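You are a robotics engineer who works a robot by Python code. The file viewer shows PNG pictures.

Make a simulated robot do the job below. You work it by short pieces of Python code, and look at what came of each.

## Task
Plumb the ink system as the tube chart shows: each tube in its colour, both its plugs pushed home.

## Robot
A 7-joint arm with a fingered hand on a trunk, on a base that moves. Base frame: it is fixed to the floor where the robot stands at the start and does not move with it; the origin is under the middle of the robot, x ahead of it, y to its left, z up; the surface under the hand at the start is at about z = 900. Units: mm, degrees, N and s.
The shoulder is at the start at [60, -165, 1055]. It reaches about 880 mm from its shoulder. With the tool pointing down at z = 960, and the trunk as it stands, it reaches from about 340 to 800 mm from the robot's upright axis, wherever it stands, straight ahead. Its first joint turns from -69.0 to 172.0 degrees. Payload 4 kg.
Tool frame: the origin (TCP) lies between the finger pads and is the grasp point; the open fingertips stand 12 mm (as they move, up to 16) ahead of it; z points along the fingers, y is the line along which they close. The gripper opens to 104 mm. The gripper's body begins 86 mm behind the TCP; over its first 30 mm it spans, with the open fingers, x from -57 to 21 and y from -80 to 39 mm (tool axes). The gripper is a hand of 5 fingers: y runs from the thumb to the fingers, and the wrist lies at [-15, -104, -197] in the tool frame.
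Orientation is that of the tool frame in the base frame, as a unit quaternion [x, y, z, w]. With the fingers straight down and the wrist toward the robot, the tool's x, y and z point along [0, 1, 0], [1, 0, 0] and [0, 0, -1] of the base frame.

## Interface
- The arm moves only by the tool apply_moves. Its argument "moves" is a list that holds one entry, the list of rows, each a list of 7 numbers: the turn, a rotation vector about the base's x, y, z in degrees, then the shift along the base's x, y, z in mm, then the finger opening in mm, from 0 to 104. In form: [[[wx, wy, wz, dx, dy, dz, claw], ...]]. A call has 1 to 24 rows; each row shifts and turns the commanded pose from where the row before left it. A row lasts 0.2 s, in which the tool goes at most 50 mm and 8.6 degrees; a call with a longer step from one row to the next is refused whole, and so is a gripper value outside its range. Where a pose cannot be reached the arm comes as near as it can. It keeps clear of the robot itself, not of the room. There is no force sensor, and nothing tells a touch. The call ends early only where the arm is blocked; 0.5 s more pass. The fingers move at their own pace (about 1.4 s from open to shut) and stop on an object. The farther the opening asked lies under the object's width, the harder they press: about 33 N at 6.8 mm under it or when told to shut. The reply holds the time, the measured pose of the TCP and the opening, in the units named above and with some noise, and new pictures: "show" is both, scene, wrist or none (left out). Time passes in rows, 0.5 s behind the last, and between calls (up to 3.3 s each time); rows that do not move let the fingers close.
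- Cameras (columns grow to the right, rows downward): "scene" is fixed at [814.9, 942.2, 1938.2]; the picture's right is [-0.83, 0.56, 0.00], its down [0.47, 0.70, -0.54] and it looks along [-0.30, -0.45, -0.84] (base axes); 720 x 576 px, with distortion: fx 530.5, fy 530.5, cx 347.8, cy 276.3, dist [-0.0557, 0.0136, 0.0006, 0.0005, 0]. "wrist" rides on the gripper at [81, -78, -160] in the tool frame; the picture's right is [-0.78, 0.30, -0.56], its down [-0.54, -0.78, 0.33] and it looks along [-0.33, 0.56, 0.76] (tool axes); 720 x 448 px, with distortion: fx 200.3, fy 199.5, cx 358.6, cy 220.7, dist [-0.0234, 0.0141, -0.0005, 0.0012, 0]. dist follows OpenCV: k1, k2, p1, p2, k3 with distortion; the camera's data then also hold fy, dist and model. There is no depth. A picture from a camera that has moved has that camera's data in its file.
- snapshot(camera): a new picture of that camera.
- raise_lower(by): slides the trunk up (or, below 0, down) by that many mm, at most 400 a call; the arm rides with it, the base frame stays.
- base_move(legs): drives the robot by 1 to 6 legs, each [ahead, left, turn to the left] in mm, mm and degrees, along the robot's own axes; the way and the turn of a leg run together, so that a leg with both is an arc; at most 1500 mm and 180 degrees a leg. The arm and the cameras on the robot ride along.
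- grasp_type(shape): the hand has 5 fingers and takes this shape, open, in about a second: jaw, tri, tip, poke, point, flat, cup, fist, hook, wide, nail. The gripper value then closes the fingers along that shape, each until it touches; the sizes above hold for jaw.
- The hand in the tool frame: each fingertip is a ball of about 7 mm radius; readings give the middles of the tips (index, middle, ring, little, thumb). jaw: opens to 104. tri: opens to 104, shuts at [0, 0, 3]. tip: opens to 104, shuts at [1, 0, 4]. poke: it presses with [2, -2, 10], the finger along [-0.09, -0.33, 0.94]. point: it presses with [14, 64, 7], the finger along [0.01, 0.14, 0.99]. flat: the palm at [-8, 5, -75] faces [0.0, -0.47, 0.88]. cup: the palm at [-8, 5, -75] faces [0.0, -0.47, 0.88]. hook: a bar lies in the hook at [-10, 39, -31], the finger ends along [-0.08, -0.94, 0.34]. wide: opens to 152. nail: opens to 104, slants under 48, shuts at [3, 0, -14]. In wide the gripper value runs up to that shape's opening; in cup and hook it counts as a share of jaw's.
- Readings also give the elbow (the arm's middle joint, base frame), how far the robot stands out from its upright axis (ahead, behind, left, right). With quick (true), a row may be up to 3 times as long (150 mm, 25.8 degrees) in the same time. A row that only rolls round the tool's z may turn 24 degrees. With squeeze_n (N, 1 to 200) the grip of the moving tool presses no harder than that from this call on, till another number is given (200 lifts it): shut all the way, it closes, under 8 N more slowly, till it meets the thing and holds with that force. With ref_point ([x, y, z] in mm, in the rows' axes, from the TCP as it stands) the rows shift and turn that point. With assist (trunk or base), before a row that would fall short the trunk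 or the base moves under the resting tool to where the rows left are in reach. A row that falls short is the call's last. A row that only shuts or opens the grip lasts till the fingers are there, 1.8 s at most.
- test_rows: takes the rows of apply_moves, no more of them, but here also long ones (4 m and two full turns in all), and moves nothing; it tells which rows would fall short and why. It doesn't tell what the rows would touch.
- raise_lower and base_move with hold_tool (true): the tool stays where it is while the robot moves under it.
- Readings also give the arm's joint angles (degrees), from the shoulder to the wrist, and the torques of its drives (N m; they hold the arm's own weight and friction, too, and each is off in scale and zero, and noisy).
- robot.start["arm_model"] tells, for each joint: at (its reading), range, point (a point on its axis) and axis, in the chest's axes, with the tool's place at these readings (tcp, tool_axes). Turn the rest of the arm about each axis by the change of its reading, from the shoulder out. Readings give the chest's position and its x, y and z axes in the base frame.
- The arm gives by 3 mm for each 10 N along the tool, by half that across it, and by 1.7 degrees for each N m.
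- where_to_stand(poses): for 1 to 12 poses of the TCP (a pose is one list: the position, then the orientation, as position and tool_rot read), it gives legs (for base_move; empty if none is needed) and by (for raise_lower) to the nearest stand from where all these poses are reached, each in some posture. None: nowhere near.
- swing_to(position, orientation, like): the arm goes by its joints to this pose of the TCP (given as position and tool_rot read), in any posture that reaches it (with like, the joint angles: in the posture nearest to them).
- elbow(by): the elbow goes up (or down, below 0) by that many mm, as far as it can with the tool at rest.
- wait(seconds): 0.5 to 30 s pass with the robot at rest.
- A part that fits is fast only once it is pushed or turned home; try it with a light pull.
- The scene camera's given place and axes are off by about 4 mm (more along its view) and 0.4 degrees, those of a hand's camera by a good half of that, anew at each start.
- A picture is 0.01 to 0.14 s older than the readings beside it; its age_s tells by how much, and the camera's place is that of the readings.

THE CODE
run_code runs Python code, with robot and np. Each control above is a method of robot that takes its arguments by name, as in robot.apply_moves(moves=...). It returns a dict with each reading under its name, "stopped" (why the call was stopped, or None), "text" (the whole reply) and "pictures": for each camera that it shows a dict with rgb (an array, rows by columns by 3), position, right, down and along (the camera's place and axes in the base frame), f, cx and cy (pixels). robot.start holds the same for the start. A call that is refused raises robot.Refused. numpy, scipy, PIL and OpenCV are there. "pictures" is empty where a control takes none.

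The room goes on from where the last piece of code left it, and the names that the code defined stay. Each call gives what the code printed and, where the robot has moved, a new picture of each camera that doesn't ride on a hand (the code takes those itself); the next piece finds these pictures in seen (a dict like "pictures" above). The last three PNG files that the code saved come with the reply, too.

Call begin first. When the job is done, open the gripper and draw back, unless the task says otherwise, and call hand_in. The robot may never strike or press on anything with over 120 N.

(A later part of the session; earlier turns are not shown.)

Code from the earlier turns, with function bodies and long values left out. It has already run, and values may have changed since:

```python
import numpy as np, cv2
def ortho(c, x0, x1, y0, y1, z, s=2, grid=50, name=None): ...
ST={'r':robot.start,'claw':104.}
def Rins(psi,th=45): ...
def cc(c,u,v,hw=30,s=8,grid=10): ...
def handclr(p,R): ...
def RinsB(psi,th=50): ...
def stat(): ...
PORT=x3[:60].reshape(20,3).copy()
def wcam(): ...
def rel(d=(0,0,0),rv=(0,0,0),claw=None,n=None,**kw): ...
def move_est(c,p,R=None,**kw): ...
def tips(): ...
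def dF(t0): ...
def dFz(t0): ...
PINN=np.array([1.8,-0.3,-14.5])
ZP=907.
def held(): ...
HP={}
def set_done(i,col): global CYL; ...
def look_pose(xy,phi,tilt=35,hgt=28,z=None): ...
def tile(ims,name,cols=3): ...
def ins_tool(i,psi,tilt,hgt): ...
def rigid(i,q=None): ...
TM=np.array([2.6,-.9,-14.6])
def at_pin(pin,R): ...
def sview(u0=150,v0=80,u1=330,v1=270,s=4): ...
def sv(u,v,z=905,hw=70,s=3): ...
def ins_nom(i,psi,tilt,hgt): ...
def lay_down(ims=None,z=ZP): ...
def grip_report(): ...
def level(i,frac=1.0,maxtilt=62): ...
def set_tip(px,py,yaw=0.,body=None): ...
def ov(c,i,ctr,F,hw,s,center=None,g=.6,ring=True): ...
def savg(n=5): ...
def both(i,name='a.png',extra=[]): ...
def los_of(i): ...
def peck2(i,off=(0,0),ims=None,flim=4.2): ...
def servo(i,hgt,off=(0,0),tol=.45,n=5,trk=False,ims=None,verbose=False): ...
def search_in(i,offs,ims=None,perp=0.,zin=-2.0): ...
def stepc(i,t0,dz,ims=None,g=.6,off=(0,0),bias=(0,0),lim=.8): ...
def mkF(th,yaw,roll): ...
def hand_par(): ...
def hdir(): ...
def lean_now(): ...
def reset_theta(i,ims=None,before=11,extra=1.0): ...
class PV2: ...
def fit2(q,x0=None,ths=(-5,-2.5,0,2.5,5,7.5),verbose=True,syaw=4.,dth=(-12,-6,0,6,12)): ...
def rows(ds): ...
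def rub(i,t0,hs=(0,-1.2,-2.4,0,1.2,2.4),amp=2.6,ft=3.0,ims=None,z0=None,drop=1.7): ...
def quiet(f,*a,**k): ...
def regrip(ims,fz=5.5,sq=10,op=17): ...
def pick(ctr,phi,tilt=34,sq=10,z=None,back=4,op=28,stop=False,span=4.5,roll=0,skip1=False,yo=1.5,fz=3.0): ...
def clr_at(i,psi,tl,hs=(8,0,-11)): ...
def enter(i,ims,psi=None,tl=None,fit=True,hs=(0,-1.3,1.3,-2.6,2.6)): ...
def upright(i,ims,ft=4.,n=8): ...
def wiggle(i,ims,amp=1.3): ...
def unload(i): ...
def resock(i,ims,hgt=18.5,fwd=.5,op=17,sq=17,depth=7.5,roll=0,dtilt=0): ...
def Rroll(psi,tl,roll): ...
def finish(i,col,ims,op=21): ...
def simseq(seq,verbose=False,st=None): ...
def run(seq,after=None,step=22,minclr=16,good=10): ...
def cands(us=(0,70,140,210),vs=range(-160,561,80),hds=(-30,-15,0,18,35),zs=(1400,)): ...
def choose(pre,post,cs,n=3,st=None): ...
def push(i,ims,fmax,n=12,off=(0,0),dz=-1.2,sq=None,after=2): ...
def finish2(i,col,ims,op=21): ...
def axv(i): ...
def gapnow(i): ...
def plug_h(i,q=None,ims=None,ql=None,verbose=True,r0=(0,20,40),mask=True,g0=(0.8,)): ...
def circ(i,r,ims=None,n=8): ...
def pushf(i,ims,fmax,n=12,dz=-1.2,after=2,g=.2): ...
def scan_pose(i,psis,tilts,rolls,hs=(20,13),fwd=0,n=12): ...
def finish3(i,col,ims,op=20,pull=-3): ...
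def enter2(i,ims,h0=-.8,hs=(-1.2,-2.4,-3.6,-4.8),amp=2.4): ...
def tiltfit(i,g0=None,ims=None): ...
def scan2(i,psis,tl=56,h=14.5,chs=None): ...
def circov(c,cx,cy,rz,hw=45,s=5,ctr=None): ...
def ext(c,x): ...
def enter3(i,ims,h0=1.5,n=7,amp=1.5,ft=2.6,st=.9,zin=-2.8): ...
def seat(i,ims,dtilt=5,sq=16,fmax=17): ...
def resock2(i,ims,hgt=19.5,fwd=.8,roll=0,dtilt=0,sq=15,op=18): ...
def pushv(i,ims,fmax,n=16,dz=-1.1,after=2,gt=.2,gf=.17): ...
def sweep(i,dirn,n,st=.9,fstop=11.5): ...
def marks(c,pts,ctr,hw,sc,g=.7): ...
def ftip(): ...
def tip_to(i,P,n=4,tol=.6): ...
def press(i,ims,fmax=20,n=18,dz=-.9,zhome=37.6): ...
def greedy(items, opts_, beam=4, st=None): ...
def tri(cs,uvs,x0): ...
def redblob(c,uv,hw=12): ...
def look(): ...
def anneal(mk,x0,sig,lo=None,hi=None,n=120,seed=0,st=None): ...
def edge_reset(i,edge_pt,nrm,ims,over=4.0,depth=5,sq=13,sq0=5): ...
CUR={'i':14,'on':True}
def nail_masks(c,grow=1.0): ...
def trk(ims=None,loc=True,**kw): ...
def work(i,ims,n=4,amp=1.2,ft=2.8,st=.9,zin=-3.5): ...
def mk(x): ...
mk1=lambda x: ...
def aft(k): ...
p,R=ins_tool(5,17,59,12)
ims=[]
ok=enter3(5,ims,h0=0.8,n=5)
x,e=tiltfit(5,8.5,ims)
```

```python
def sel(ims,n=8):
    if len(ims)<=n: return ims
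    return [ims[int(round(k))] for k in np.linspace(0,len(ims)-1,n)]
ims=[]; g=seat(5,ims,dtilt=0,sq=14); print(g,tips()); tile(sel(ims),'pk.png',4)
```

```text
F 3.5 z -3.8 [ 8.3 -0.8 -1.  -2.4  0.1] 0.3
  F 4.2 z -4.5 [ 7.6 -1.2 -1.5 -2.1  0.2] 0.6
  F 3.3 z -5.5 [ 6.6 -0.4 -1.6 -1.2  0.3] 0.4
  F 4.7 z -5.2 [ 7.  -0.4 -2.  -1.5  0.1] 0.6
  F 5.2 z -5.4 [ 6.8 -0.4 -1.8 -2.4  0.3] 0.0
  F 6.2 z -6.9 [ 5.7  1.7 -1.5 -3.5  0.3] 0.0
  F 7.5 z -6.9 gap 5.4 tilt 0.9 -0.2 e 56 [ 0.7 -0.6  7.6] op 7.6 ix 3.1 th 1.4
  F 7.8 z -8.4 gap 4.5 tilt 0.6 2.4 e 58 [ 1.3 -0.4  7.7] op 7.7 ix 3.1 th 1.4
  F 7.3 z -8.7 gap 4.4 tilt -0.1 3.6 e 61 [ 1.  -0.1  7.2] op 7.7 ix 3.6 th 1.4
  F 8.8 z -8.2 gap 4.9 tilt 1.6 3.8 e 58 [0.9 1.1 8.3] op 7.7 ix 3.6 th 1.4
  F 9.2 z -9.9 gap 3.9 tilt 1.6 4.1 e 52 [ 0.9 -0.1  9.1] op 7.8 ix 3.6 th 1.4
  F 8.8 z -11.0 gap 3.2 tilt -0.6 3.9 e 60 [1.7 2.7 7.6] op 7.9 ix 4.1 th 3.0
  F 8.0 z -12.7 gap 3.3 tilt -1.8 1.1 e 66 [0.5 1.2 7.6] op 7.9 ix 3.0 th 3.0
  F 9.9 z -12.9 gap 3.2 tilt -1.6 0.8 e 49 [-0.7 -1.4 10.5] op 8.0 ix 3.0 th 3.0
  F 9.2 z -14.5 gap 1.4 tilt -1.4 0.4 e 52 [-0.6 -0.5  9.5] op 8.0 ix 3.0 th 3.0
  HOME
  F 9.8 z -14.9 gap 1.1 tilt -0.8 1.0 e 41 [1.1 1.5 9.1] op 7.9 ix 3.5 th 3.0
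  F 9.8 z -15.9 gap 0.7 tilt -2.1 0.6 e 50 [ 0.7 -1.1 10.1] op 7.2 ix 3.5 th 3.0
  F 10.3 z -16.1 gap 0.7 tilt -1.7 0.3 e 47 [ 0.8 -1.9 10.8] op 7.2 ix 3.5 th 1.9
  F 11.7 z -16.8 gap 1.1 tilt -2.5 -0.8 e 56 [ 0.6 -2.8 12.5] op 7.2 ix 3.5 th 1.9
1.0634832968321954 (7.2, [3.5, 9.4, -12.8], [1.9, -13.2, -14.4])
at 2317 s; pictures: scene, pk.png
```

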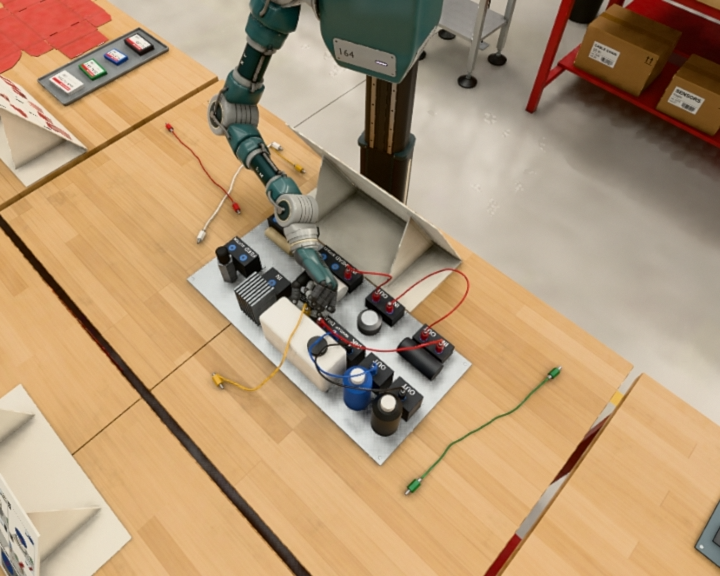

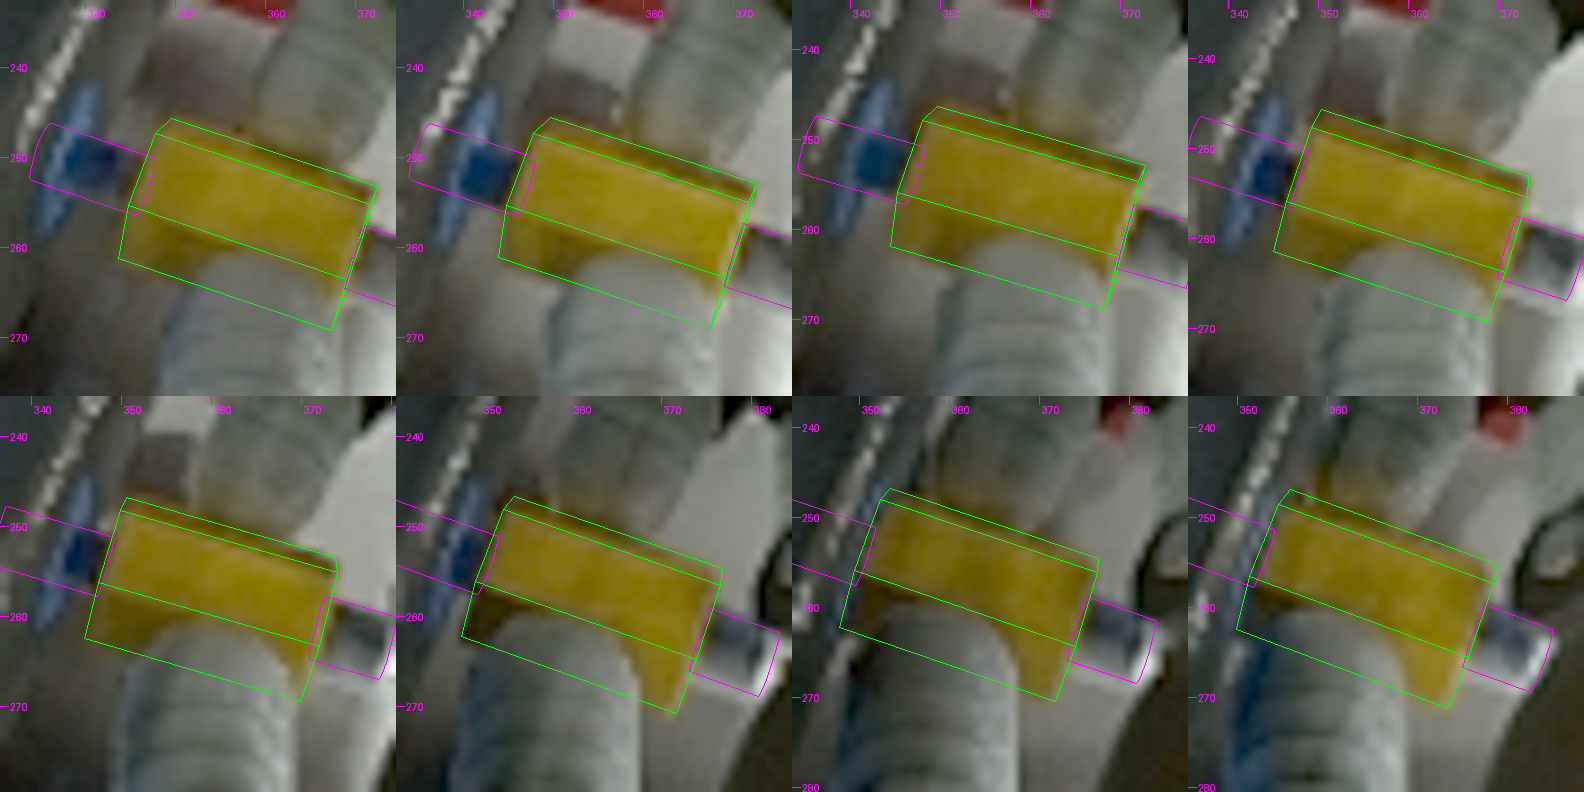

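```python
ims=[]; resock2(5,ims,hgt=20,fwd=-2.5,sq=16,op=16); g=pushv(5,ims,15,n=9,after=6); print(g,tips()); tile(sel(ims),'pk.png',4)
```

```text
pin at [-2.57 -0.57 20.04]
  free [ 0.8  1.6 -0.1 -7.1  0.2]
   (10.0, [2.9, 11.1, -13.3], [2.7, -13.1, -15.8]) [-0.4 -0.9 -0.5]
  F 2.6 z -10.7 gap 0.0 tilt -0.4 2.6 e 56 [0.2 0.2 2.5] op 9.9 ix 2.5 th 2.1
  HOME
  F 4.8 z -10.9 gap 0.2 tilt -1.1 2.2 e 56 [-1.4 -2.5  5.8] op 10.0 ix 2.5 th 2.1
  F 4.7 z -11.1 gap 0.2 tilt -0.8 1.1 e 51 [ 0.5 -0.6  4.8] op 10.0 ix 2.5 th 2.1
  F 7.1 z -11.8 gap -0.3 tilt -0.2 1.3 e 58 [-1.  -2.2  7.9] op 10.0 ix 2.5 th 2.1
  F 7.4 z -12.0 gap -0.3 tilt 0.4 1.2 e 53 [-2.2 -3.9  9. ] op 10.1 ix 2.5 th 2.4
  F 9.6 z -13.1 gap -0.6 tilt 1.4 0.7 e 55 [-2.3 -4.1 11.2] op 10.1 ix 2.5 th 1.3
  F 9.8 z -13.2 gap -0.7 tilt 1.4 0.8 e 53 [-1.4 -1.6 10.5] op 10.1 ix 2.5 th 1.3
  F 12.3 z -13.1 gap -0.3 tilt 1.5 6.1 e 59 [-1.6 -2.3 13.2] op 10.0 ix 4.4 th 1.3
-0.3214130521842958 (10.0, [4.4, 12.1, -13.4], [1.3, -13.5, -16.8])
at 2327 s; pictures: scene, pk.png
```

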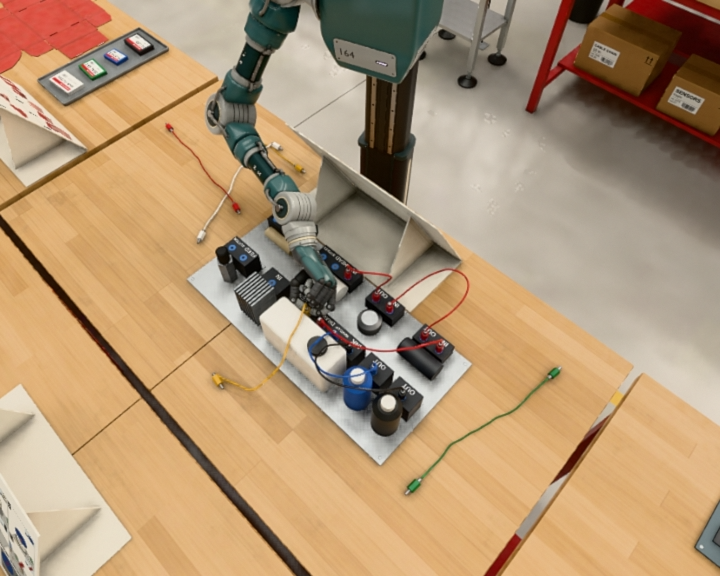

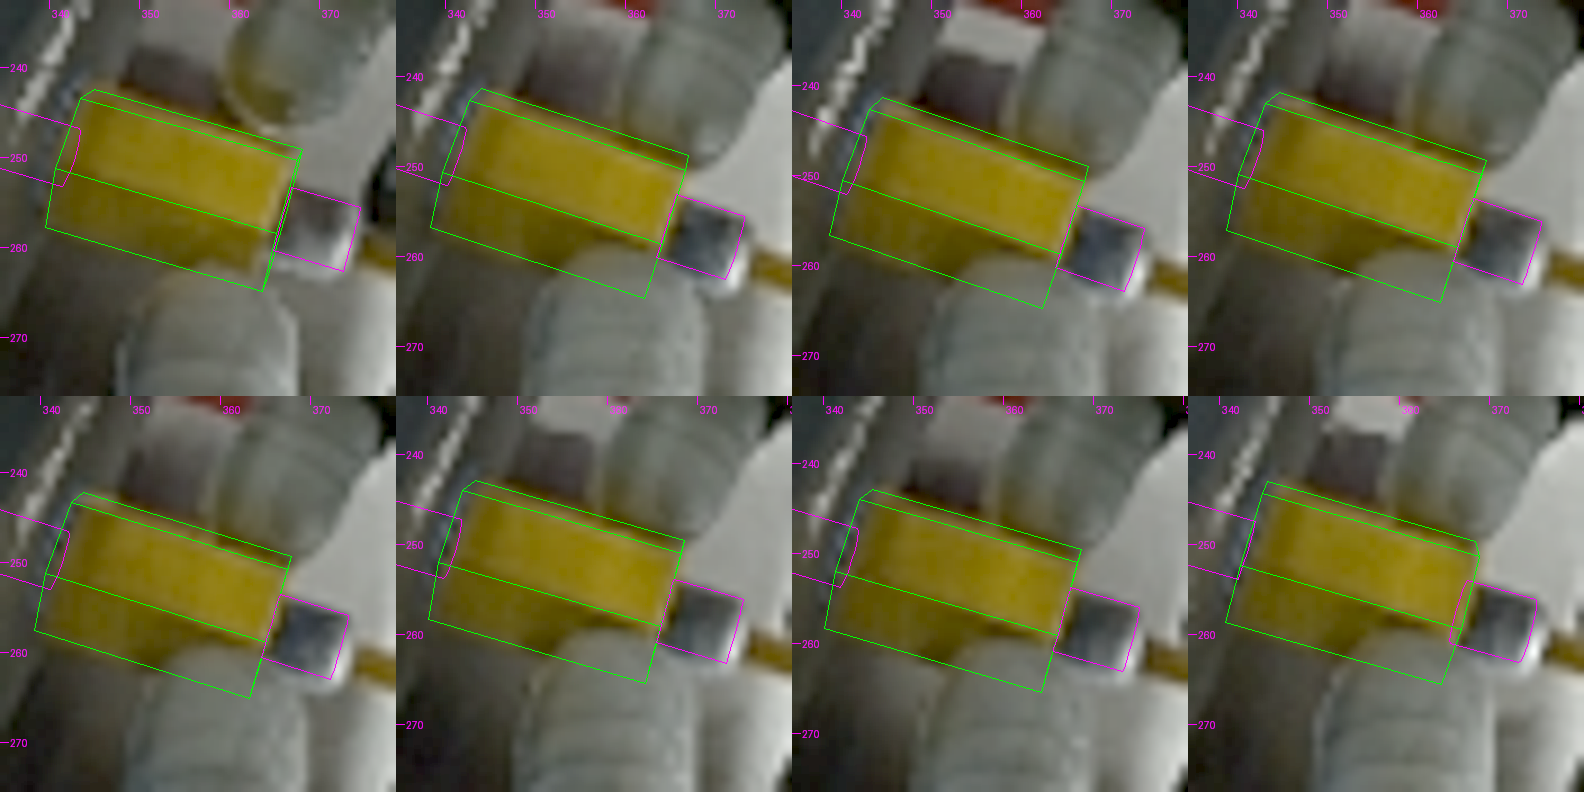

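```python
ims=[]; g=finish3(5,'yellow',ims,op=16); h=hdir(); rel(-h*10+[0,0,3]); g=plug_h(5,ims=ims); rel(-h*8+[0,0,25]); rel(-h*5+[0,0,40]); tile(ims,'pk.png',3); stat()
```

```text
unload [8.9, 6.7, 4.1, 0.2, -5.4]
gap 70 [0.5, 50.3, 0.2, 0.6]
gap 57 [0.6, -12.1, 0.1, 0.5]
t 2336.6 tcp [ 653.83  306.14 1053.1 ] q [ 25.  27. -62. 115.   0. -44. -32.] elb [ 483. -152. 1122.] open 16.5 clr [30. 60.] chest [ 209.   79. 1402.]
at 2337 s; pictures: scene, pk.png
```

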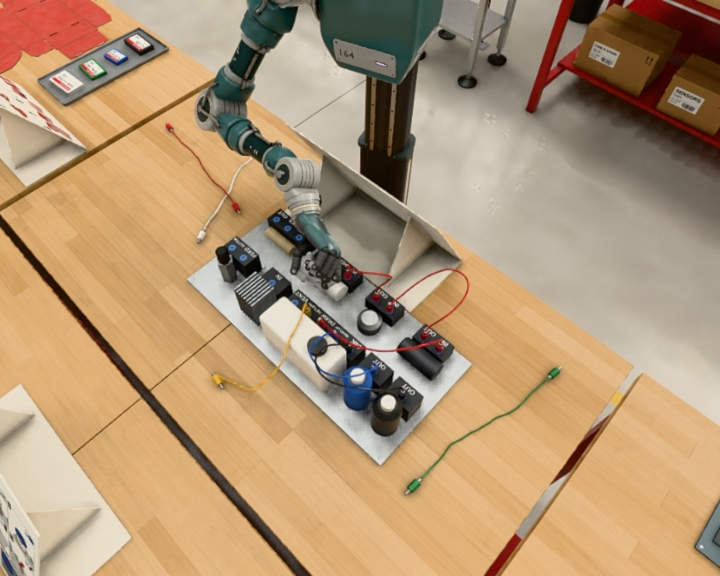

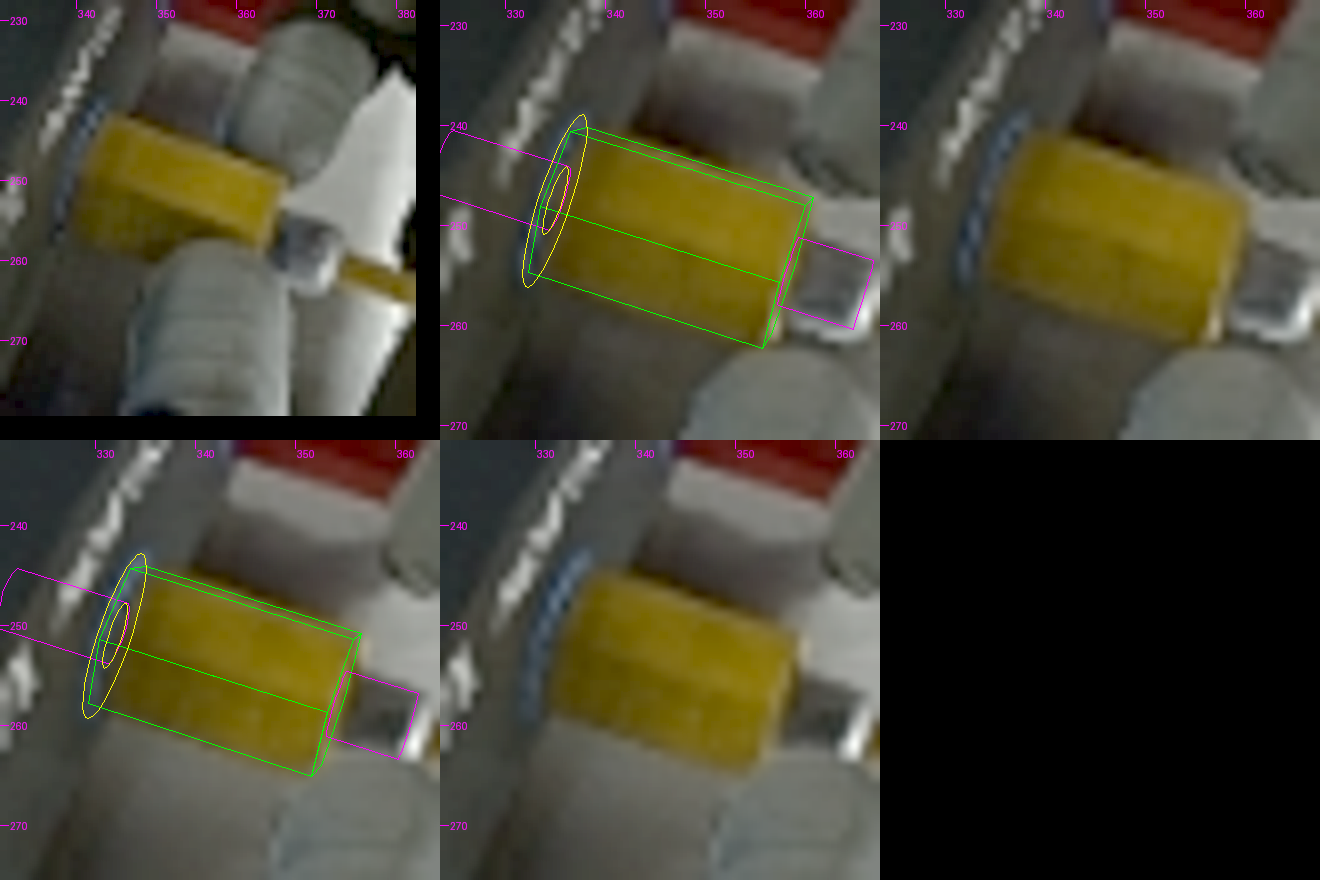

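```python
am=robot.start['arm_model']; print([j['range'] for j in am['joints']] if isinstance(am,dict) and 'joints' in am else am)
def finish4(i,col,ims,op=18,pull=-2.0,push=9.5):
    t0=HP['t0']; f=dFz(t0); L=[]
    for k in range(16):
        if f<pull: break
        F=dF(t0); m=np.clip(F[:2]*.15,-.6,.6); rel([m[0],m[1],2.0 if f>4 else .8]); f=dFz(t0); L.append(round(float(f),1))
    rigid(i); x,e=tiltfit(i,ims=ims); print('  pulled',L,'gap',x[0].round(1)); L=[]
    for k in range(10):
        if f>push: break
        rel([0,0,-1.6 if f<5 else -1.]); f=dFz(t0); L.append(round(float(f),1))
    rigid(i); x,e=tiltfit(i,ims=ims); print('  pushed',L,'gap',x[0].round(1))
    for k in range(8):
        if f<3: break
        F=dF(t0); m=np.clip(F[:2]*.2,-.6,.6); rel([m[0],m[1],1.6]); f=dFz(t0)
    rel(claw=op,n=2); rel([0,0,6]); rigid(i); set_done(i,col); return plug_h(i,ims=ims)
Rr=Rins(80,33); lp=look_pose([556,-69],80,33)
pre=[at_pin([670,230,1130],RinsB(10,45)),at_pin([640,50,1130],RinsB(-30,10))]
post=[at_pin([570,-60,1030],Rr),lp,at_pin([555,-72,909],Rr),at_pin([560,-170,1000],Rr),at_pin([720,-170,1000],Rins(75,33)),at_pin([790,-110,912],Rins(72,33))]
b=choose(pre,post,cands(us=(60,130,205),vs=(-160,-80,0,80),hds=(-30,-15,0,18,35)),n=5); print(simseq(pre+[b]+post,verbose=True)[0])
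```

```text
{'at': [130.65, 4.51, -66.58, 110.76, 102.4, -110.66, 109.27], 'range': [[-66.0, 170.0], [-23.0, 147.0], [-147.0, 147.0], [2.0, 144.0], [-164.0, 164.0], [-115.0, 115.0], [-172.0, 172.0]], 'point': [[58.1, -94.2, 0.1], [58.1, -164.2, 0.1], [135.2, -172.2, 66.5], [310.8, -172.5, 228.3], [276.5, -77.1, 252.6], [176.6, 115.2, 273.2], [209.8, 115.1, 229.3]], 'axis': [[0.0, -1.0, 0.0007], [0.6527, -0.0005, -0.7576], [0.7552, -0.0782, 0.6508], [-0.6226, -0.3958, 0.675], [-0.4592, 0.8833, 0.0944], [0.7526, 0.3304, 0.5696], [0.6036, -0.0003, -0.7973]], 'slides': [False, False, False, False, False, False, False], 'tcp': [281.4, 130.1, 76.2], 'tool_axes': [[-0.0001, 1.0, -0.0005], [1.0, 0.0001, 0.0022], [0.0022, -0.0005, -1.0]]}
pre 10.7 [(11.1, (60, 80, 0, 1400)), (11.1, (60, 0, 0, 1400)), (11.1, (130, 80, 0, 1400)), (11.1, (60, -80, 0, 1400)), (11.1, (130, 0, 0, 1400))]
   [ 670.  230. 1130.] q[ 35.  38. -54. 125.  27. -59. -28.] clr 39 fing 71 marg 19 j6 47 err 0.0 score 18.8
   [ 640.   50. 1130.] q[ 17.  62. -28. 136.  50. -69.   9.] clr 51 fing 115 marg 8 j6 62 err 0.0 score 10.4
   ('b', 60, 80, 0, 1400) q[ 47.  29. -44.  97.  54. -74. -18.] clr 100 fing 0 marg 8 j6 69 err 0.0 score 10.7
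   [ 570.  -60. 1030.] q[  3.  34. -14. 111.  37. -55.  44.] clr 70 fing 102 marg 33 j6 55 err 0.0 score 23.3
   [542. -71. 935.] q[ -4.  32. -16. 102.  37. -40.  37.] clr 72 fing 28 marg 35 j6 40 err 0.0 score 23.4
   [555. -72. 909.] q[ -2.  31. -18.  95.  39. -36.  34.] clr 54 fing 2 marg 49 j6 36 err 0.0 score 23.3
   [ 560. -170. 1000.] q[ -3.  48. -10. 102.  58. -41.  31.] clr 72 fing 20 marg 42 j6 38 err 0.0 score 23.4
   [ 720. -170. 1000.] q[ 28.  34. -21.  70.  56. -45.  24.] clr 145 fing 93 marg 46 j6 42 err 0.0 score 23.6
   [ 790. -110.  912.] q[ 43.  16. -24.  31.  60. -29.   7.] clr 57 fing 5 marg 29 j6 29 err 0.2 score 23.0
10.834775116802241
at 2337 s; pictures: none, as the robot has not moved
```

```python
ST['claw']=40; CUR.update(i=-1,col='red')
pre=[at_pin([680,270,1110],RinsB(14,50))]
post=[at_pin([650,60,1130],RinsB(-30,10))]+post
b=choose(pre,post,cands(us=(60,100,140),vs=(-80,-40,0,40,80),hds=(-15,0,10,18)),n=5); print(simseq(pre+[b]+post,verbose=True)[0])
ok=run(pre+[b]+post[:3]); rel(); q=wcam(); tile([cc(q,360,250,50,7),cc(q,360,224,175,2)],'pk.png',2)
```

```text
pre 23.5 [(23.6, (100, 0, 10, 1400)), (23.6, (100, 40, 10, 1400)), (23.6, (100, -80, 18, 1400)), (23.6, (140, 40, 0, 1400)), (23.6, (100, 80, 10, 1400))]
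   [ 680.  270. 1110.] q[ 36.  33. -58. 118.  22. -52. -32.] clr 54 fing 75 marg 26 j6 48 err 0.0 score 23.1
   ('b', 100, 0, 10, 1400) q[ 52.  12. -64.  85.  35. -42. -45.] clr 59 fing 0 marg 26 j6 42 err 0.0 score 23.1
   [ 650.   60. 1130.] q[ 42.  30. -42. 106.  45. -78.  -4.] clr 49 fing 102 marg 37 j6 47 err 0.0 score 23.2
   [ 570.  -60. 1030.] q[-10.  29.  -9. 124.  21. -58.  56.] clr 70 fing 97 marg 20 j6 58 err 0.0 score 23.2
   [542. -71. 935.] q[-18.  27. -11. 113.  18. -41.  52.] clr 72 fing 28 marg 23 j6 41 err 0.0 score 23.2
   [555. -72. 909.] q[-16.  27. -12. 107.  19. -37.  51.] clr 54 fing 2 marg 37 j6 37 err 0.0 score 23.2
   [ 560. -170. 1000.] q[-24.  46.   1. 118.  38. -39.  53.] clr 72 fing 20 marg 26 j6 38 err 0.0 score 23.3
   [ 720. -170. 1000.] q[ 10.  41. -13.  92.  41. -44.  47.] clr 145 fing 93 marg 30 j6 40 err 0.0 score 23.4
   [ 790. -110.  912.] q[ 24.  25. -21.  63.  34. -33.  43.] clr 57 fing 5 marg 48 j6 33 err 0.0 score 23.3
23.540895113342618
t 2351.6 tcp [542.79 -64.61 922.6 ] q [-19.  25.  -9. 114.  18. -42.  50.] elb [ 133. -306. 1104.] open 40.6 clr [79. 28.] chest [ 103.   -2. 1401.]
at 2352 s; pictures: scene, pk.png
```

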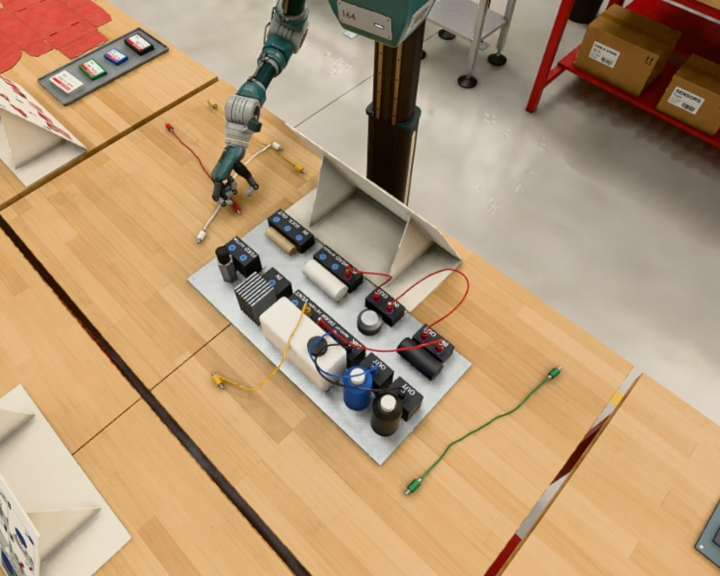

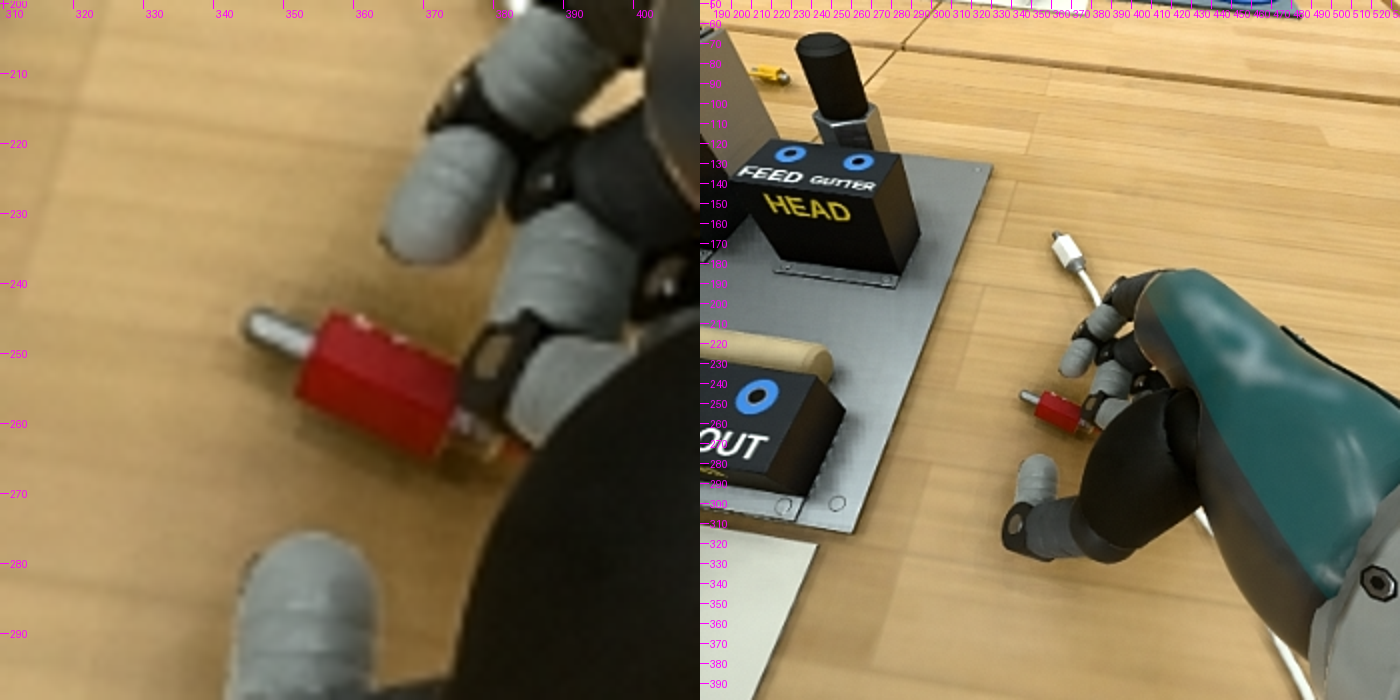

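```python
ok=pick(np.array([557,-70,ZP]),75,tilt=33,roll=0,yo=0,fz=4.5,back=3.5); print(ok); ims=[]
if ok:
    rel(claw=0,squeeze_n=12,n=1)
    ok=run([at_pin([560,-85,980],Rins(76,33)),at_pin([585,-125,1040],Rins(76,33)),at_pin([700,-165,1020],Rins(72,33)),at_pin([790,-160,960],Rins(68,33)),at_pin([800,-150,925],Rins(68,33))],lambda k:held(),step=14)
    if ok: RA=lay_down(ims); rel([0,0,50])
s=savg(3); ims.append(ortho(s,300,860,-520,30,904,s=1.3)); tile(ims,'a.png',3)
```

```text
fit1 [554.77 -71.72  75.58  -7.48] 8.4
fit2 [555.35 -71.01  70.44   4.25] 8.2
touch [1.3 2.7 4.3 6.2] pin [553.06 -74.16 909.22]
fit3 [554.65 -70.44  72.19   0.2 ] 8.3 in tool [  4.18   0.17 -10.1 ]
(8.2, [4.2, 9.8, -13.7], [3.3, -15.0, -15.3])
(8.1, [4.2, 9.8, -13.7], [2.6, -14.5, -13.9])
  fit2 [(63, -5.0, 57), (59, -2.5, 54), (54, 0.0, 54), (49, 2.5, 57), (44, 5.0, 63), (41, 7.5, 74)]
  grip: along 3.0 shallow 2.9 theta 55.4 yaw -0.6 off flats 28
     tip [22.13 -2.57  2.36]
True
t 2373.9 tcp [ 802.47 -144.36  912.5 ] q [ 21.  23. -10.  66.  30. -37.  40.] elb [ 343. -259. 1114.] open 7.2 clr [71. 19.] chest [ 107.   -1. 1400.]
down at [ 799.7 -150.   911.3] 2.7
[ 799.35 -145.19   64.85    0.52] 8.091329039922199
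at 2383 s; pictures: scene, pk.png, a.png
```

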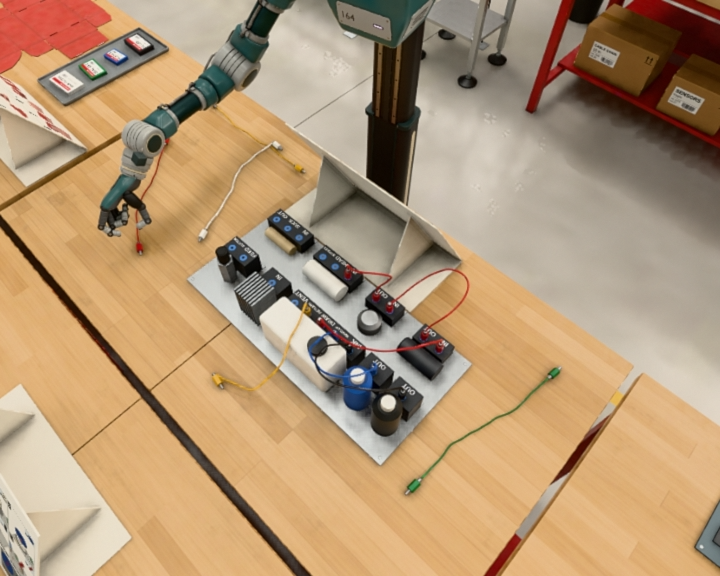

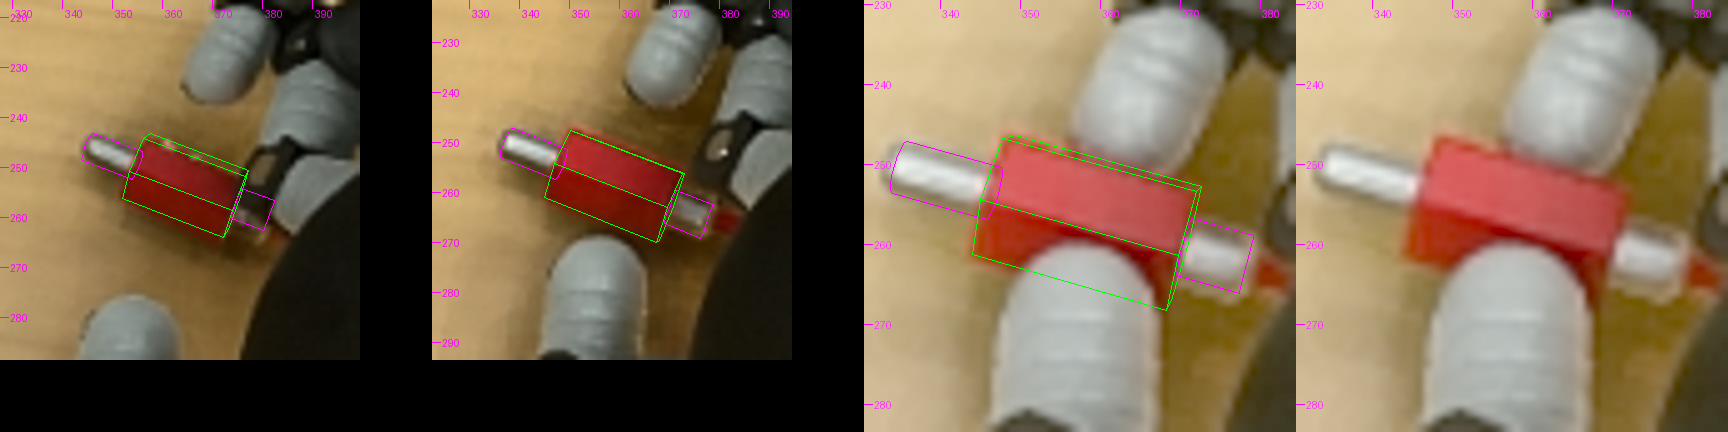

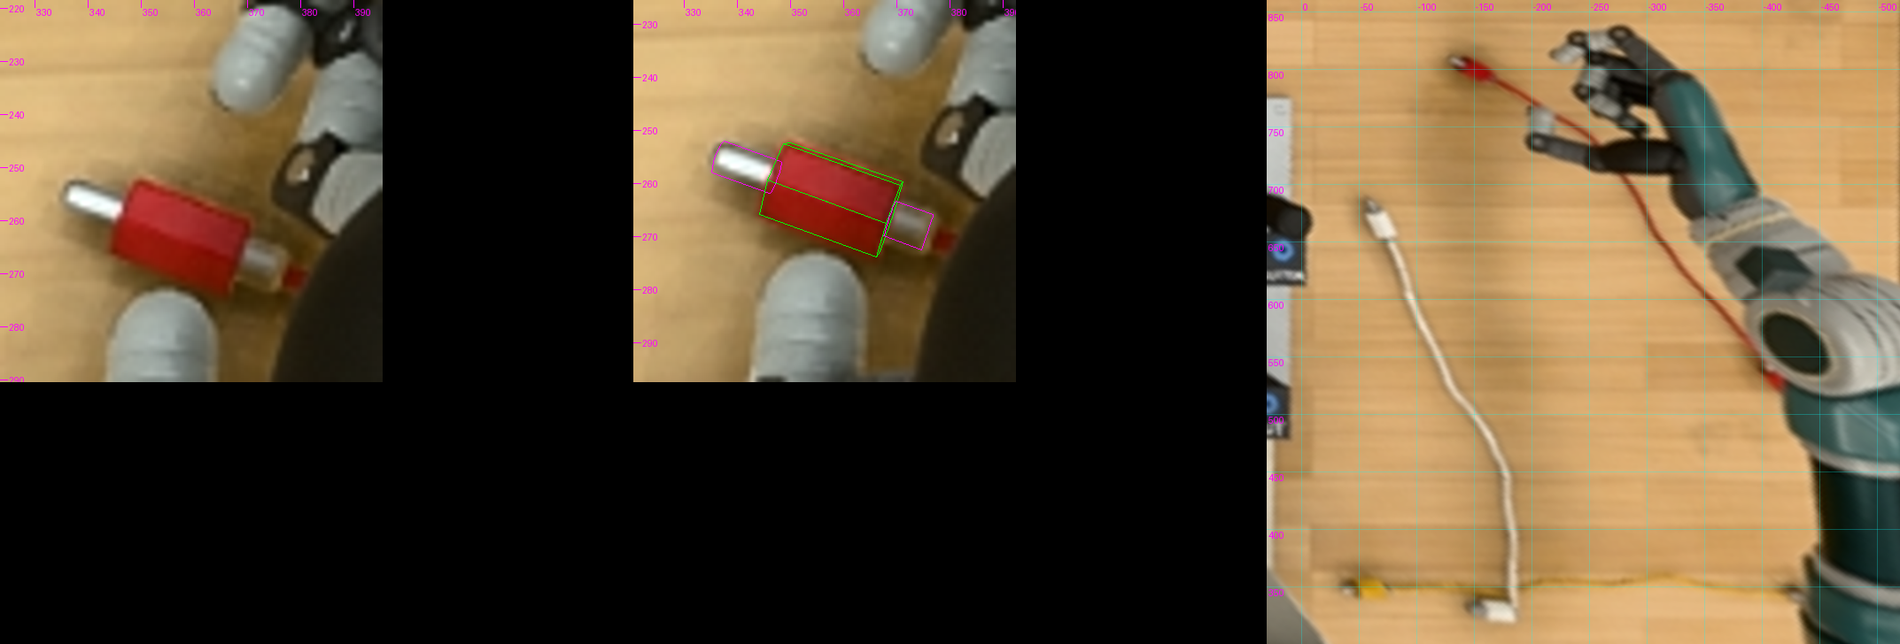

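```python
CUR.update(i=-1,col='white')
Rw=Rins(22,33); lp=look_pose([668,-58],22,33); R1=RinsB(17,56)
pre=[at_pin([740,-110,1000],Rins(50,33)),lp,at_pin([666,-59,909],Rw)]
s0,stw=simseq(pre,verbose=True)
def mk(x):
    return [at_pin([655,-65,990],Rins(x[0],33)), at_pin([610,-95,1100],Rins(x[1],x[2])),('b',x[3],x[4],x[5],1400), at_pin([540,-130,1210],RinsB(x[6],x[7])), at_pin([480,-150,1300],RinsB(x[8],x[9])), at_pin([700,-120,1315],RinsB(x[10],56)),('b',x[11],x[12],x[13],1400), at_pin([840,95,1305],RinsB(x[14],58)),at_pin([830,105,1250],RinsB(x[14],58)),at_pin([740,200,1130],RinsB(17,56)),at_pin([665,270,1050],R1),at_pin([664,270,985],R1)]
XW=anneal(mk,[50,110,15, 0,-60,10, -30,25, -5,50, 10, 200,30,15, 15],[12,15,10, 40,40,10, 15,10,15,8, 12, 15,30,5, 10],[10,20,-30,-150,-165,-35,-120,-20,-90,20,-40,150,-80,-10,-20],[100,200,40,150,160,36,60,60,60,75,60,212,160,30,60],st=stw,n=250)
simseq(mk(XW),verbose=True,st=stw)[0]
```

```text
[ 740. -110. 1000.] q[ 11.  14.  -4.  95.  -2. -60.  70.] clr 126 fing 77 marg 37 j6 49 err 0.1 score 23.4
   [659. -47. 935.] q[  2.  -9.  -7.  93. -46. -65. 102.] clr 11 fing 28 marg 14 j6 61 err 0.0 score 5.6
   [666. -59. 909.] q[  2.  -7.  -5.  88. -46. -61. 105.] clr 25 fing 2 marg 16 j6 61 err 0.0 score 12.1
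score 18.6 [45.0, 132.0, 15.0, -63.0, 5.0, -8.0, -59.0, 52.0, -9.0, 64.0, 20.0, 201.0, 64.0, 2.0, 46.0] 191
   [655. -65. 990.] q[ -2.   5.  -7. 109. -17. -64.  76.] clr 38 fing 29 marg 19 j6 61 err 0.0 score 18.1
   [ 610.  -95. 1100.] q[ 18.  51. -18. 110.  72. -69.  -1.] clr 77 fing 82 marg 29 j6 60 err 0.0 score 23.4
   ('b', np.float64(-63.359853802000586), np.float64(5.373519040418847), np.float64(-8.191328995257546), 1400) q[ 60.  11. -38.  48.  69. -72. -29.] clr 177 fing 0 marg 34 j6 69 err 0.0 score 23.4
   [ 540. -130. 1210.] q[ 59.  25. -64. 106.   7. -89.   4.] clr 87 fing 178 marg 26 j6 72 err 0.1 score 23.3
   [ 480. -150. 1300.] q[ 66.  59. -63. 124.  49. -40. -38.] clr 112 fing 293 marg 20 j6 40 err 0.0 score 23.3
   [ 700. -120. 1315.] q[  85.   16.  -61.   35.  118.  -66. -131.] clr 184 fing 335 marg 27 j6 34 err 0.1 score 23.3
   ('b', np.float64(200.56420970654614), np.float64(63.75905299863432), np.float64(1.6279818405740496), 1400) q[  63.   82.  -56.  117.  127.  -44. -109.] clr 260 fing 0 marg 27 j6 44 err 0.2 score 23.2
   [ 840.   95. 1305.] q[  75.   32.  -61.   74.  122.  -64. -124.] clr 230 fing 297 marg 30 j6 46 err 0.0 score 23.4
   [ 830.  105. 1250.] q[  69.   32.  -62.   77.  120.  -59. -127.] clr 225 fing 251 marg 43 j6 59 err 0.0 score 23.5
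   [ 740.  200. 1130.] q[ 57.  30. -78. 105.  38. -32. -41.] clr 135 fing 124 marg 39 j6 25 err 0.2 score 23.2
   [ 665.  270. 1050.] q[ 40.  18. -77. 103.  14. -37. -34.] clr 49 fing 41 marg 38 j6 34 err 0.0 score 23.2
   [664. 270. 985.] q[ 35.  17. -77.  94.   8. -28. -35.] clr 48 fing 2 marg 40 j6 28 err 0.0 score 22.9
at 2383 s; pictures: none, as the robot has not moved
```

```python
def mk(x):
    return [at_pin([740,-110,1000],Rins(60,33)),('b',x[3],x[4],x[5],1400),lp,at_pin([666,-59,909],Rw),at_pin([655,-65,990],Rins(x[0],33)), at_pin([610,-95,1100],Rins(x[1],x[2])), at_pin([550,-130,1210],RinsB(x[6],x[7])), at_pin([490,-150,1300],RinsB(x[8],x[9])), at_pin([700,-120,1315],RinsB(x[10],56)),('b',x[11],x[12],x[13],1400), at_pin([840,95,1305],RinsB(x[14],58)),at_pin([830,105,1250],RinsB(x[14],58)),at_pin([740,200,1130],RinsB(17,56)),at_pin([665,270,1050],R1),at_pin([664,270,985],R1)]
XW=anneal(mk,[60,132,15, 0,-100,0, -50,40, -9,60, 15, 200,50,12, 25],[12,15,10, 30,30,8, 15,10,15,8, 12, 15,30,5, 10],[10,20,-30,-150,-165,-35,-120,-20,-90,20,-40,150,-80,-10,-20],[100,200,40,150,160,36,60,60,60,75,60,212,160,30,60],n=250)
simseq(mk(XW),verbose=True)[0]
```

```text
score 14.4 [54.0, 176.0, -1.0, -43.0, -165.0, 18.0, -43.0, 34.0, -19.0, 43.0, 50.0, 204.0, 12.0, 8.0, 53.0] 180
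   [ 740. -110. 1000.] q[ 11.  20.  -6.  94.  11. -56.  60.] clr 129 fing 77 marg 43 j6 48 err 0.0 score 23.5
   ('b', np.float64(-42.98441365566374), np.float64(-165.0), np.float64(17.67180241690316), 1400) q[ 39.   7. -10.  53.  -4. -46.  69.] clr 136 fing 0 marg 30 j6 46 err 0.0 score 23.4
   [659. -47. 935.] q[ 39. -12. -10.  39. -51. -65. 128.] clr 30 fing 28 marg 11 j6 49 err 0.1 score 14.0
   [666. -59. 909.] q[ 42. -11. -10.  29. -52. -60. 134.] clr 45 fing 2 marg 12 j6 60 err 0.1 score 15.4
   [655. -65. 990.] q[ 26.  -2.  -9.  73. -21. -56.  79.] clr 55 fing 18 marg 14 j6 56 err 0.1 score 17.4
   [ 610.  -95. 1100.] q[ 53.  28. -38.  65.  75. -77. -52.] clr 98 fing 85 marg 24 j6 52 err 0.0 score 23.3
   [ 550. -130. 1210.] q[ 51.  38. -46. 115.  24. -92.   7.] clr 157 fing 177 marg 23 j6 74 err 0.0 score 23.3
   [ 490. -150. 1300.] q[ 54.  50. -38. 132.  43. -88.  -9.] clr 164 fing 308 marg 12 j6 88 err 0.0 score 15.8
   [ 700. -120. 1315.] q[  75.   31.  -36.   44.  106.  -86. -134.] clr 193 fing 341 marg 16 j6 59 err 0.2 score 19.9
   ('b', np.float64(204.42058242829984), np.float64(12.076384046998424), np.float64(8.095972113583258), 1400) q[  36.   64.  -15.  105.  127.  -80. -120.] clr 269 fing 0 marg 24 j6 80 err 0.2 score 23.1
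   [ 840.   95. 1305.] q[  65.   26.  -38.   73.  106.  -78. -121.] clr 225 fing 296 marg 35 j6 78 err 0.0 score 23.4
   [ 830.  105. 1250.] q[  58.   26.  -39.   75.  104.  -74. -125.] clr 215 fing 250 marg 39 j6 74 err 0.0 score 23.5
   [ 740.  200. 1130.] q[ 37.  21. -52. 105.  34. -47. -58.] clr 124 fing 124 marg 39 j6 45 err 0.1 score 23.3
   [ 665.  270. 1050.] q[ 25.  10. -57. 101.  13. -43. -53.] clr 35 fing 41 marg 33 j6 43 err 0.0 score 16.9
   [664. 270. 985.] q[ 22.   9. -59.  92.  11. -33. -54.] clr 41 fing 2 marg 32 j6 33 err 0.0 score 19.5
at 2383 s; pictures: none, as the robot has not moved
```

```python
pre=[at_pin([740,-110,1000],Rins(60,33))]
post=[lp,at_pin([666,-59,909],Rw),at_pin([655,-65,990],Rins(60,33))]
b=choose(pre,post,cands(us=(-40,20,80,140,200),vs=(-160,-100,-40,20),hds=(0,12,24,35)),n=6); print(simseq(pre+[b]+post,verbose=True)[0])
```

```text
pre 24.0 [(17.4, (80, -160, 35, 1400)), (17.2, (20, -160, 35, 1400)), (16.0, (20, -160, 24, 1400)), (15.5, (-40, -160, 35, 1400)), (14.8, (-40, -160, 24, 1400)), (14.2, (80, -100, 35, 1400))]
   [ 740. -110. 1000.] q[ 11.  20.  -6.  94.  11. -56.  60.] clr 129 fing 77 marg 43 j6 48 err 0.0 score 23.5
   ('b', 80, -160, 35, 1400) q[  5.  17.   6.  98.  -4. -62.  76.] clr 126 fing 0 marg 40 j6 53 err 0.0 score 23.5
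   [659. -47. 935.] q[  9.  -9.   2.  86. -54. -76. 117.] clr 37 fing 28 marg 14 j6 64 err 0.0 score 17.0
   [666. -59. 909.] q[  9.  -8.   3.  82. -53. -72. 120.] clr 54 fing 2 marg 15 j6 72 err 0.0 score 19.2
   [655. -65. 990.] q[ -2.   8.   1. 108. -16. -65.  80.] clr 62 fing 15 marg 17 j6 65 err 0.0 score 21.1
17.450638039820706
at 2383 s; pictures: none, as the robot has not moved
```

```python
ST['claw']=40
ok=run(pre+[b,lp]); rel()
ok=ok and pick(np.array([668,-58,ZP]),22,tilt=33,roll=0,yo=0,fz=4.5,back=4.5); print(ok); stat()
```

```text
t 2394.3 tcp [665.44 -43.35 923.  ] q [ 11.   4. -15.  86. -41. -88. 128.] elb [ 303. -235. 1072.] open 41.5 clr [50. 28.] chest [  84. -164. 1400.]
fit1 [668.06 -63.33  25.73  -3.81] 12.8
fit2 [667.74 -61.67  26.3   -2.5 ] 9.6
touch [-0.8  0.1 -0.   0.4  0.9  1.7  3.2  5.3] pin [662.97 -65.4  908.22]
fit3 [666.75 -64.28  21.48  -1.67] 10.8 in tool [  4.89   0.77 -11.35]
(10.4, [4.1, 11.3, -14.6], [3.3, -14.0, -15.9])
(10.0, [3.0, 10.7, -14.3], [3.3, -14.0, -15.9])
  fit2 [(68, -5.0, 64), (64, -2.5, 56), (59, 0.0, 55), (56, 2.5, 60), (52, 5.0, 73), (47, 7.5, 89)]
  grip: along 3.2 shallow 0.3 theta 60.9 yaw -0.6 off flats 17
     tip [25.11 -1.88 -1.68]
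True
t 2405.6 tcp [670.22 -62.72 905.4 ] q [  9.  11. -19.  87. -34. -85. 130.] elb [ 317. -271. 1072.] open 10.0 clr [64. 11.] chest [  84. -165. 1401.]
at 2406 s; pictures: scene, pk.png
```

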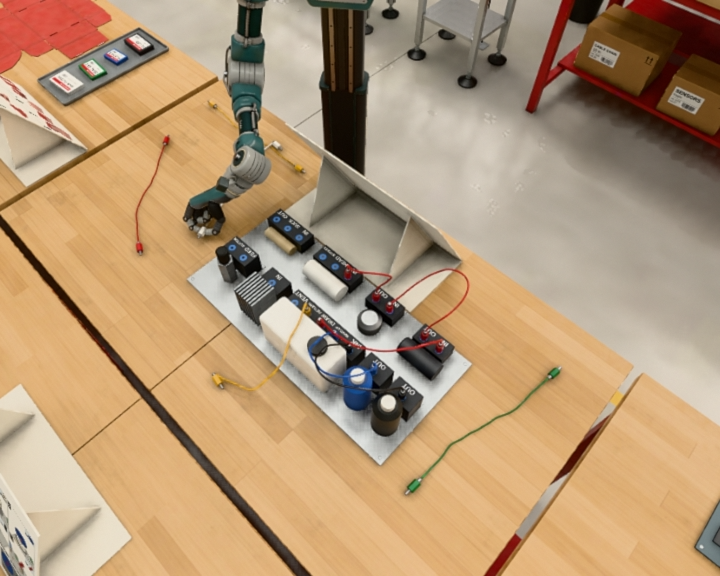

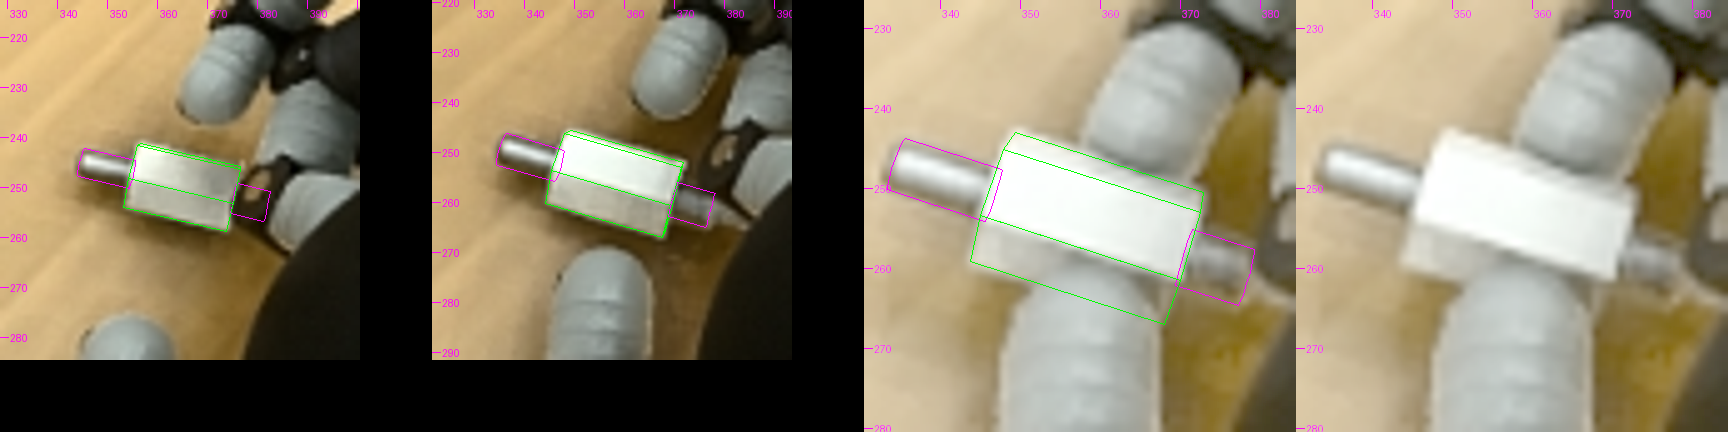

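```python
rel(claw=0,squeeze_n=13,n=2); print(tips())
def mk(x):
    return [at_pin([655,-68,990],Rins(x[0],33)), at_pin([615,-95,1090],Rins(x[1],x[2])),('b',x[3],x[4],x[5],1400), at_pin([560,-130,1200],RinsB(x[6],x[7])), at_pin([500,-150,1295],RinsB(x[8],x[9])), at_pin([700,-120,1315],RinsB(x[10],56)),('b',x[11],x[12],x[13],1400), at_pin([840,95,1305],RinsB(x[14],58)),at_pin([830,105,1250],RinsB(x[14],58)),at_pin([740,200,1130],RinsB(17,56)),at_pin([665,270,1050],R1),at_pin([664,270,985],R1)]
XW=anneal(mk,[60,132,15, -60,0,-5, -50,40, -9,60, 15, 200,50,12, 25],[12,15,10, 30,30,8, 15,10,15,8, 12, 15,30,5, 10],[10,20,-30,-150,-165,-35,-120,-20,-90,20,-40,150,-80,-10,-20],[100,200,40,150,160,36,60,60,60,75,60,212,160,30,60],n=250,seed=2)
simseq(mk(XW),verbose=True)[0]
```

```text
(9.3, [3.5, 11.1, -14.0], [3.3, -14.0, -15.9])
score 23.6 [60.0, 132.0, 15.0, -60.0, 0.0, -5.0, -50.0, 40.0, -9.0, 60.0, 15.0, 200.0, 50.0, 12.0, 25.0] 0
   [655. -68. 990.] q[  1.  30. -18. 108. -10. -71. 105.] clr 71 fing 25 marg 33 j6 71 err 0.0 score 23.3
   [ 615.  -95. 1090.] q[ 15.  72. -30. 115.  62. -46.  34.] clr 116 fing 91 marg 27 j6 45 err 0.0 score 23.4
   ('b', np.float64(-60.0), np.float64(0.0), np.float64(-5.0), 1400) q[ 60.  17. -46.  51.  77. -68. -27.] clr 174 fing 0 marg 29 j6 46 err 0.1 score 23.3
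   [ 560. -130. 1200.] q[ 62.  34. -63. 105.  26. -76.   3.] clr 119 fing 172 marg 39 j6 66 err 0.0 score 23.4
   [ 500. -150. 1295.] q[ 67.  60. -62. 122.  54. -41. -38.] clr 141 fing 284 marg 22 j6 41 err 0.0 score 23.3
   [ 700. -120. 1315.] q[  81.   25.  -60.   51.  111.  -58. -118.] clr 188 fing 334 marg 29 j6 37 err 0.1 score 23.3
   ('b', np.float64(200.0), np.float64(50.0), np.float64(12.0), 1400) q[  60.  101.  -58.  125.  131.  -32. -108.] clr 246 fing 0 marg 19 j6 32 err 0.1 score 23.2
   [ 840.   95. 1305.] q[ 68.  50. -57.  98.  94. -44. -87.] clr 230 fing 298 marg 20 j6 32 err 0.0 score 23.3
   [ 830.  105. 1250.] q[ 62.  50. -59. 100.  91. -38. -87.] clr 226 fing 256 marg 44 j6 38 err 0.0 score 23.5
   [ 740.  200. 1130.] q[ 45.  37. -62. 111.  35. -38. -44.] clr 135 fing 124 marg 33 j6 33 err 0.0 score 23.4
   [ 665.  270. 1050.] q[ 31.  24. -64. 108.  11. -40. -38.] clr 50 fing 41 marg 33 j6 39 err 0.0 score 23.1
   [664. 270. 985.] q[ 26.  22. -65.  99.   6. -31. -38.] clr 49 fing 2 marg 41 j6 31 err 0.0 score 23.2
at 2406 s; pictures: scene
```

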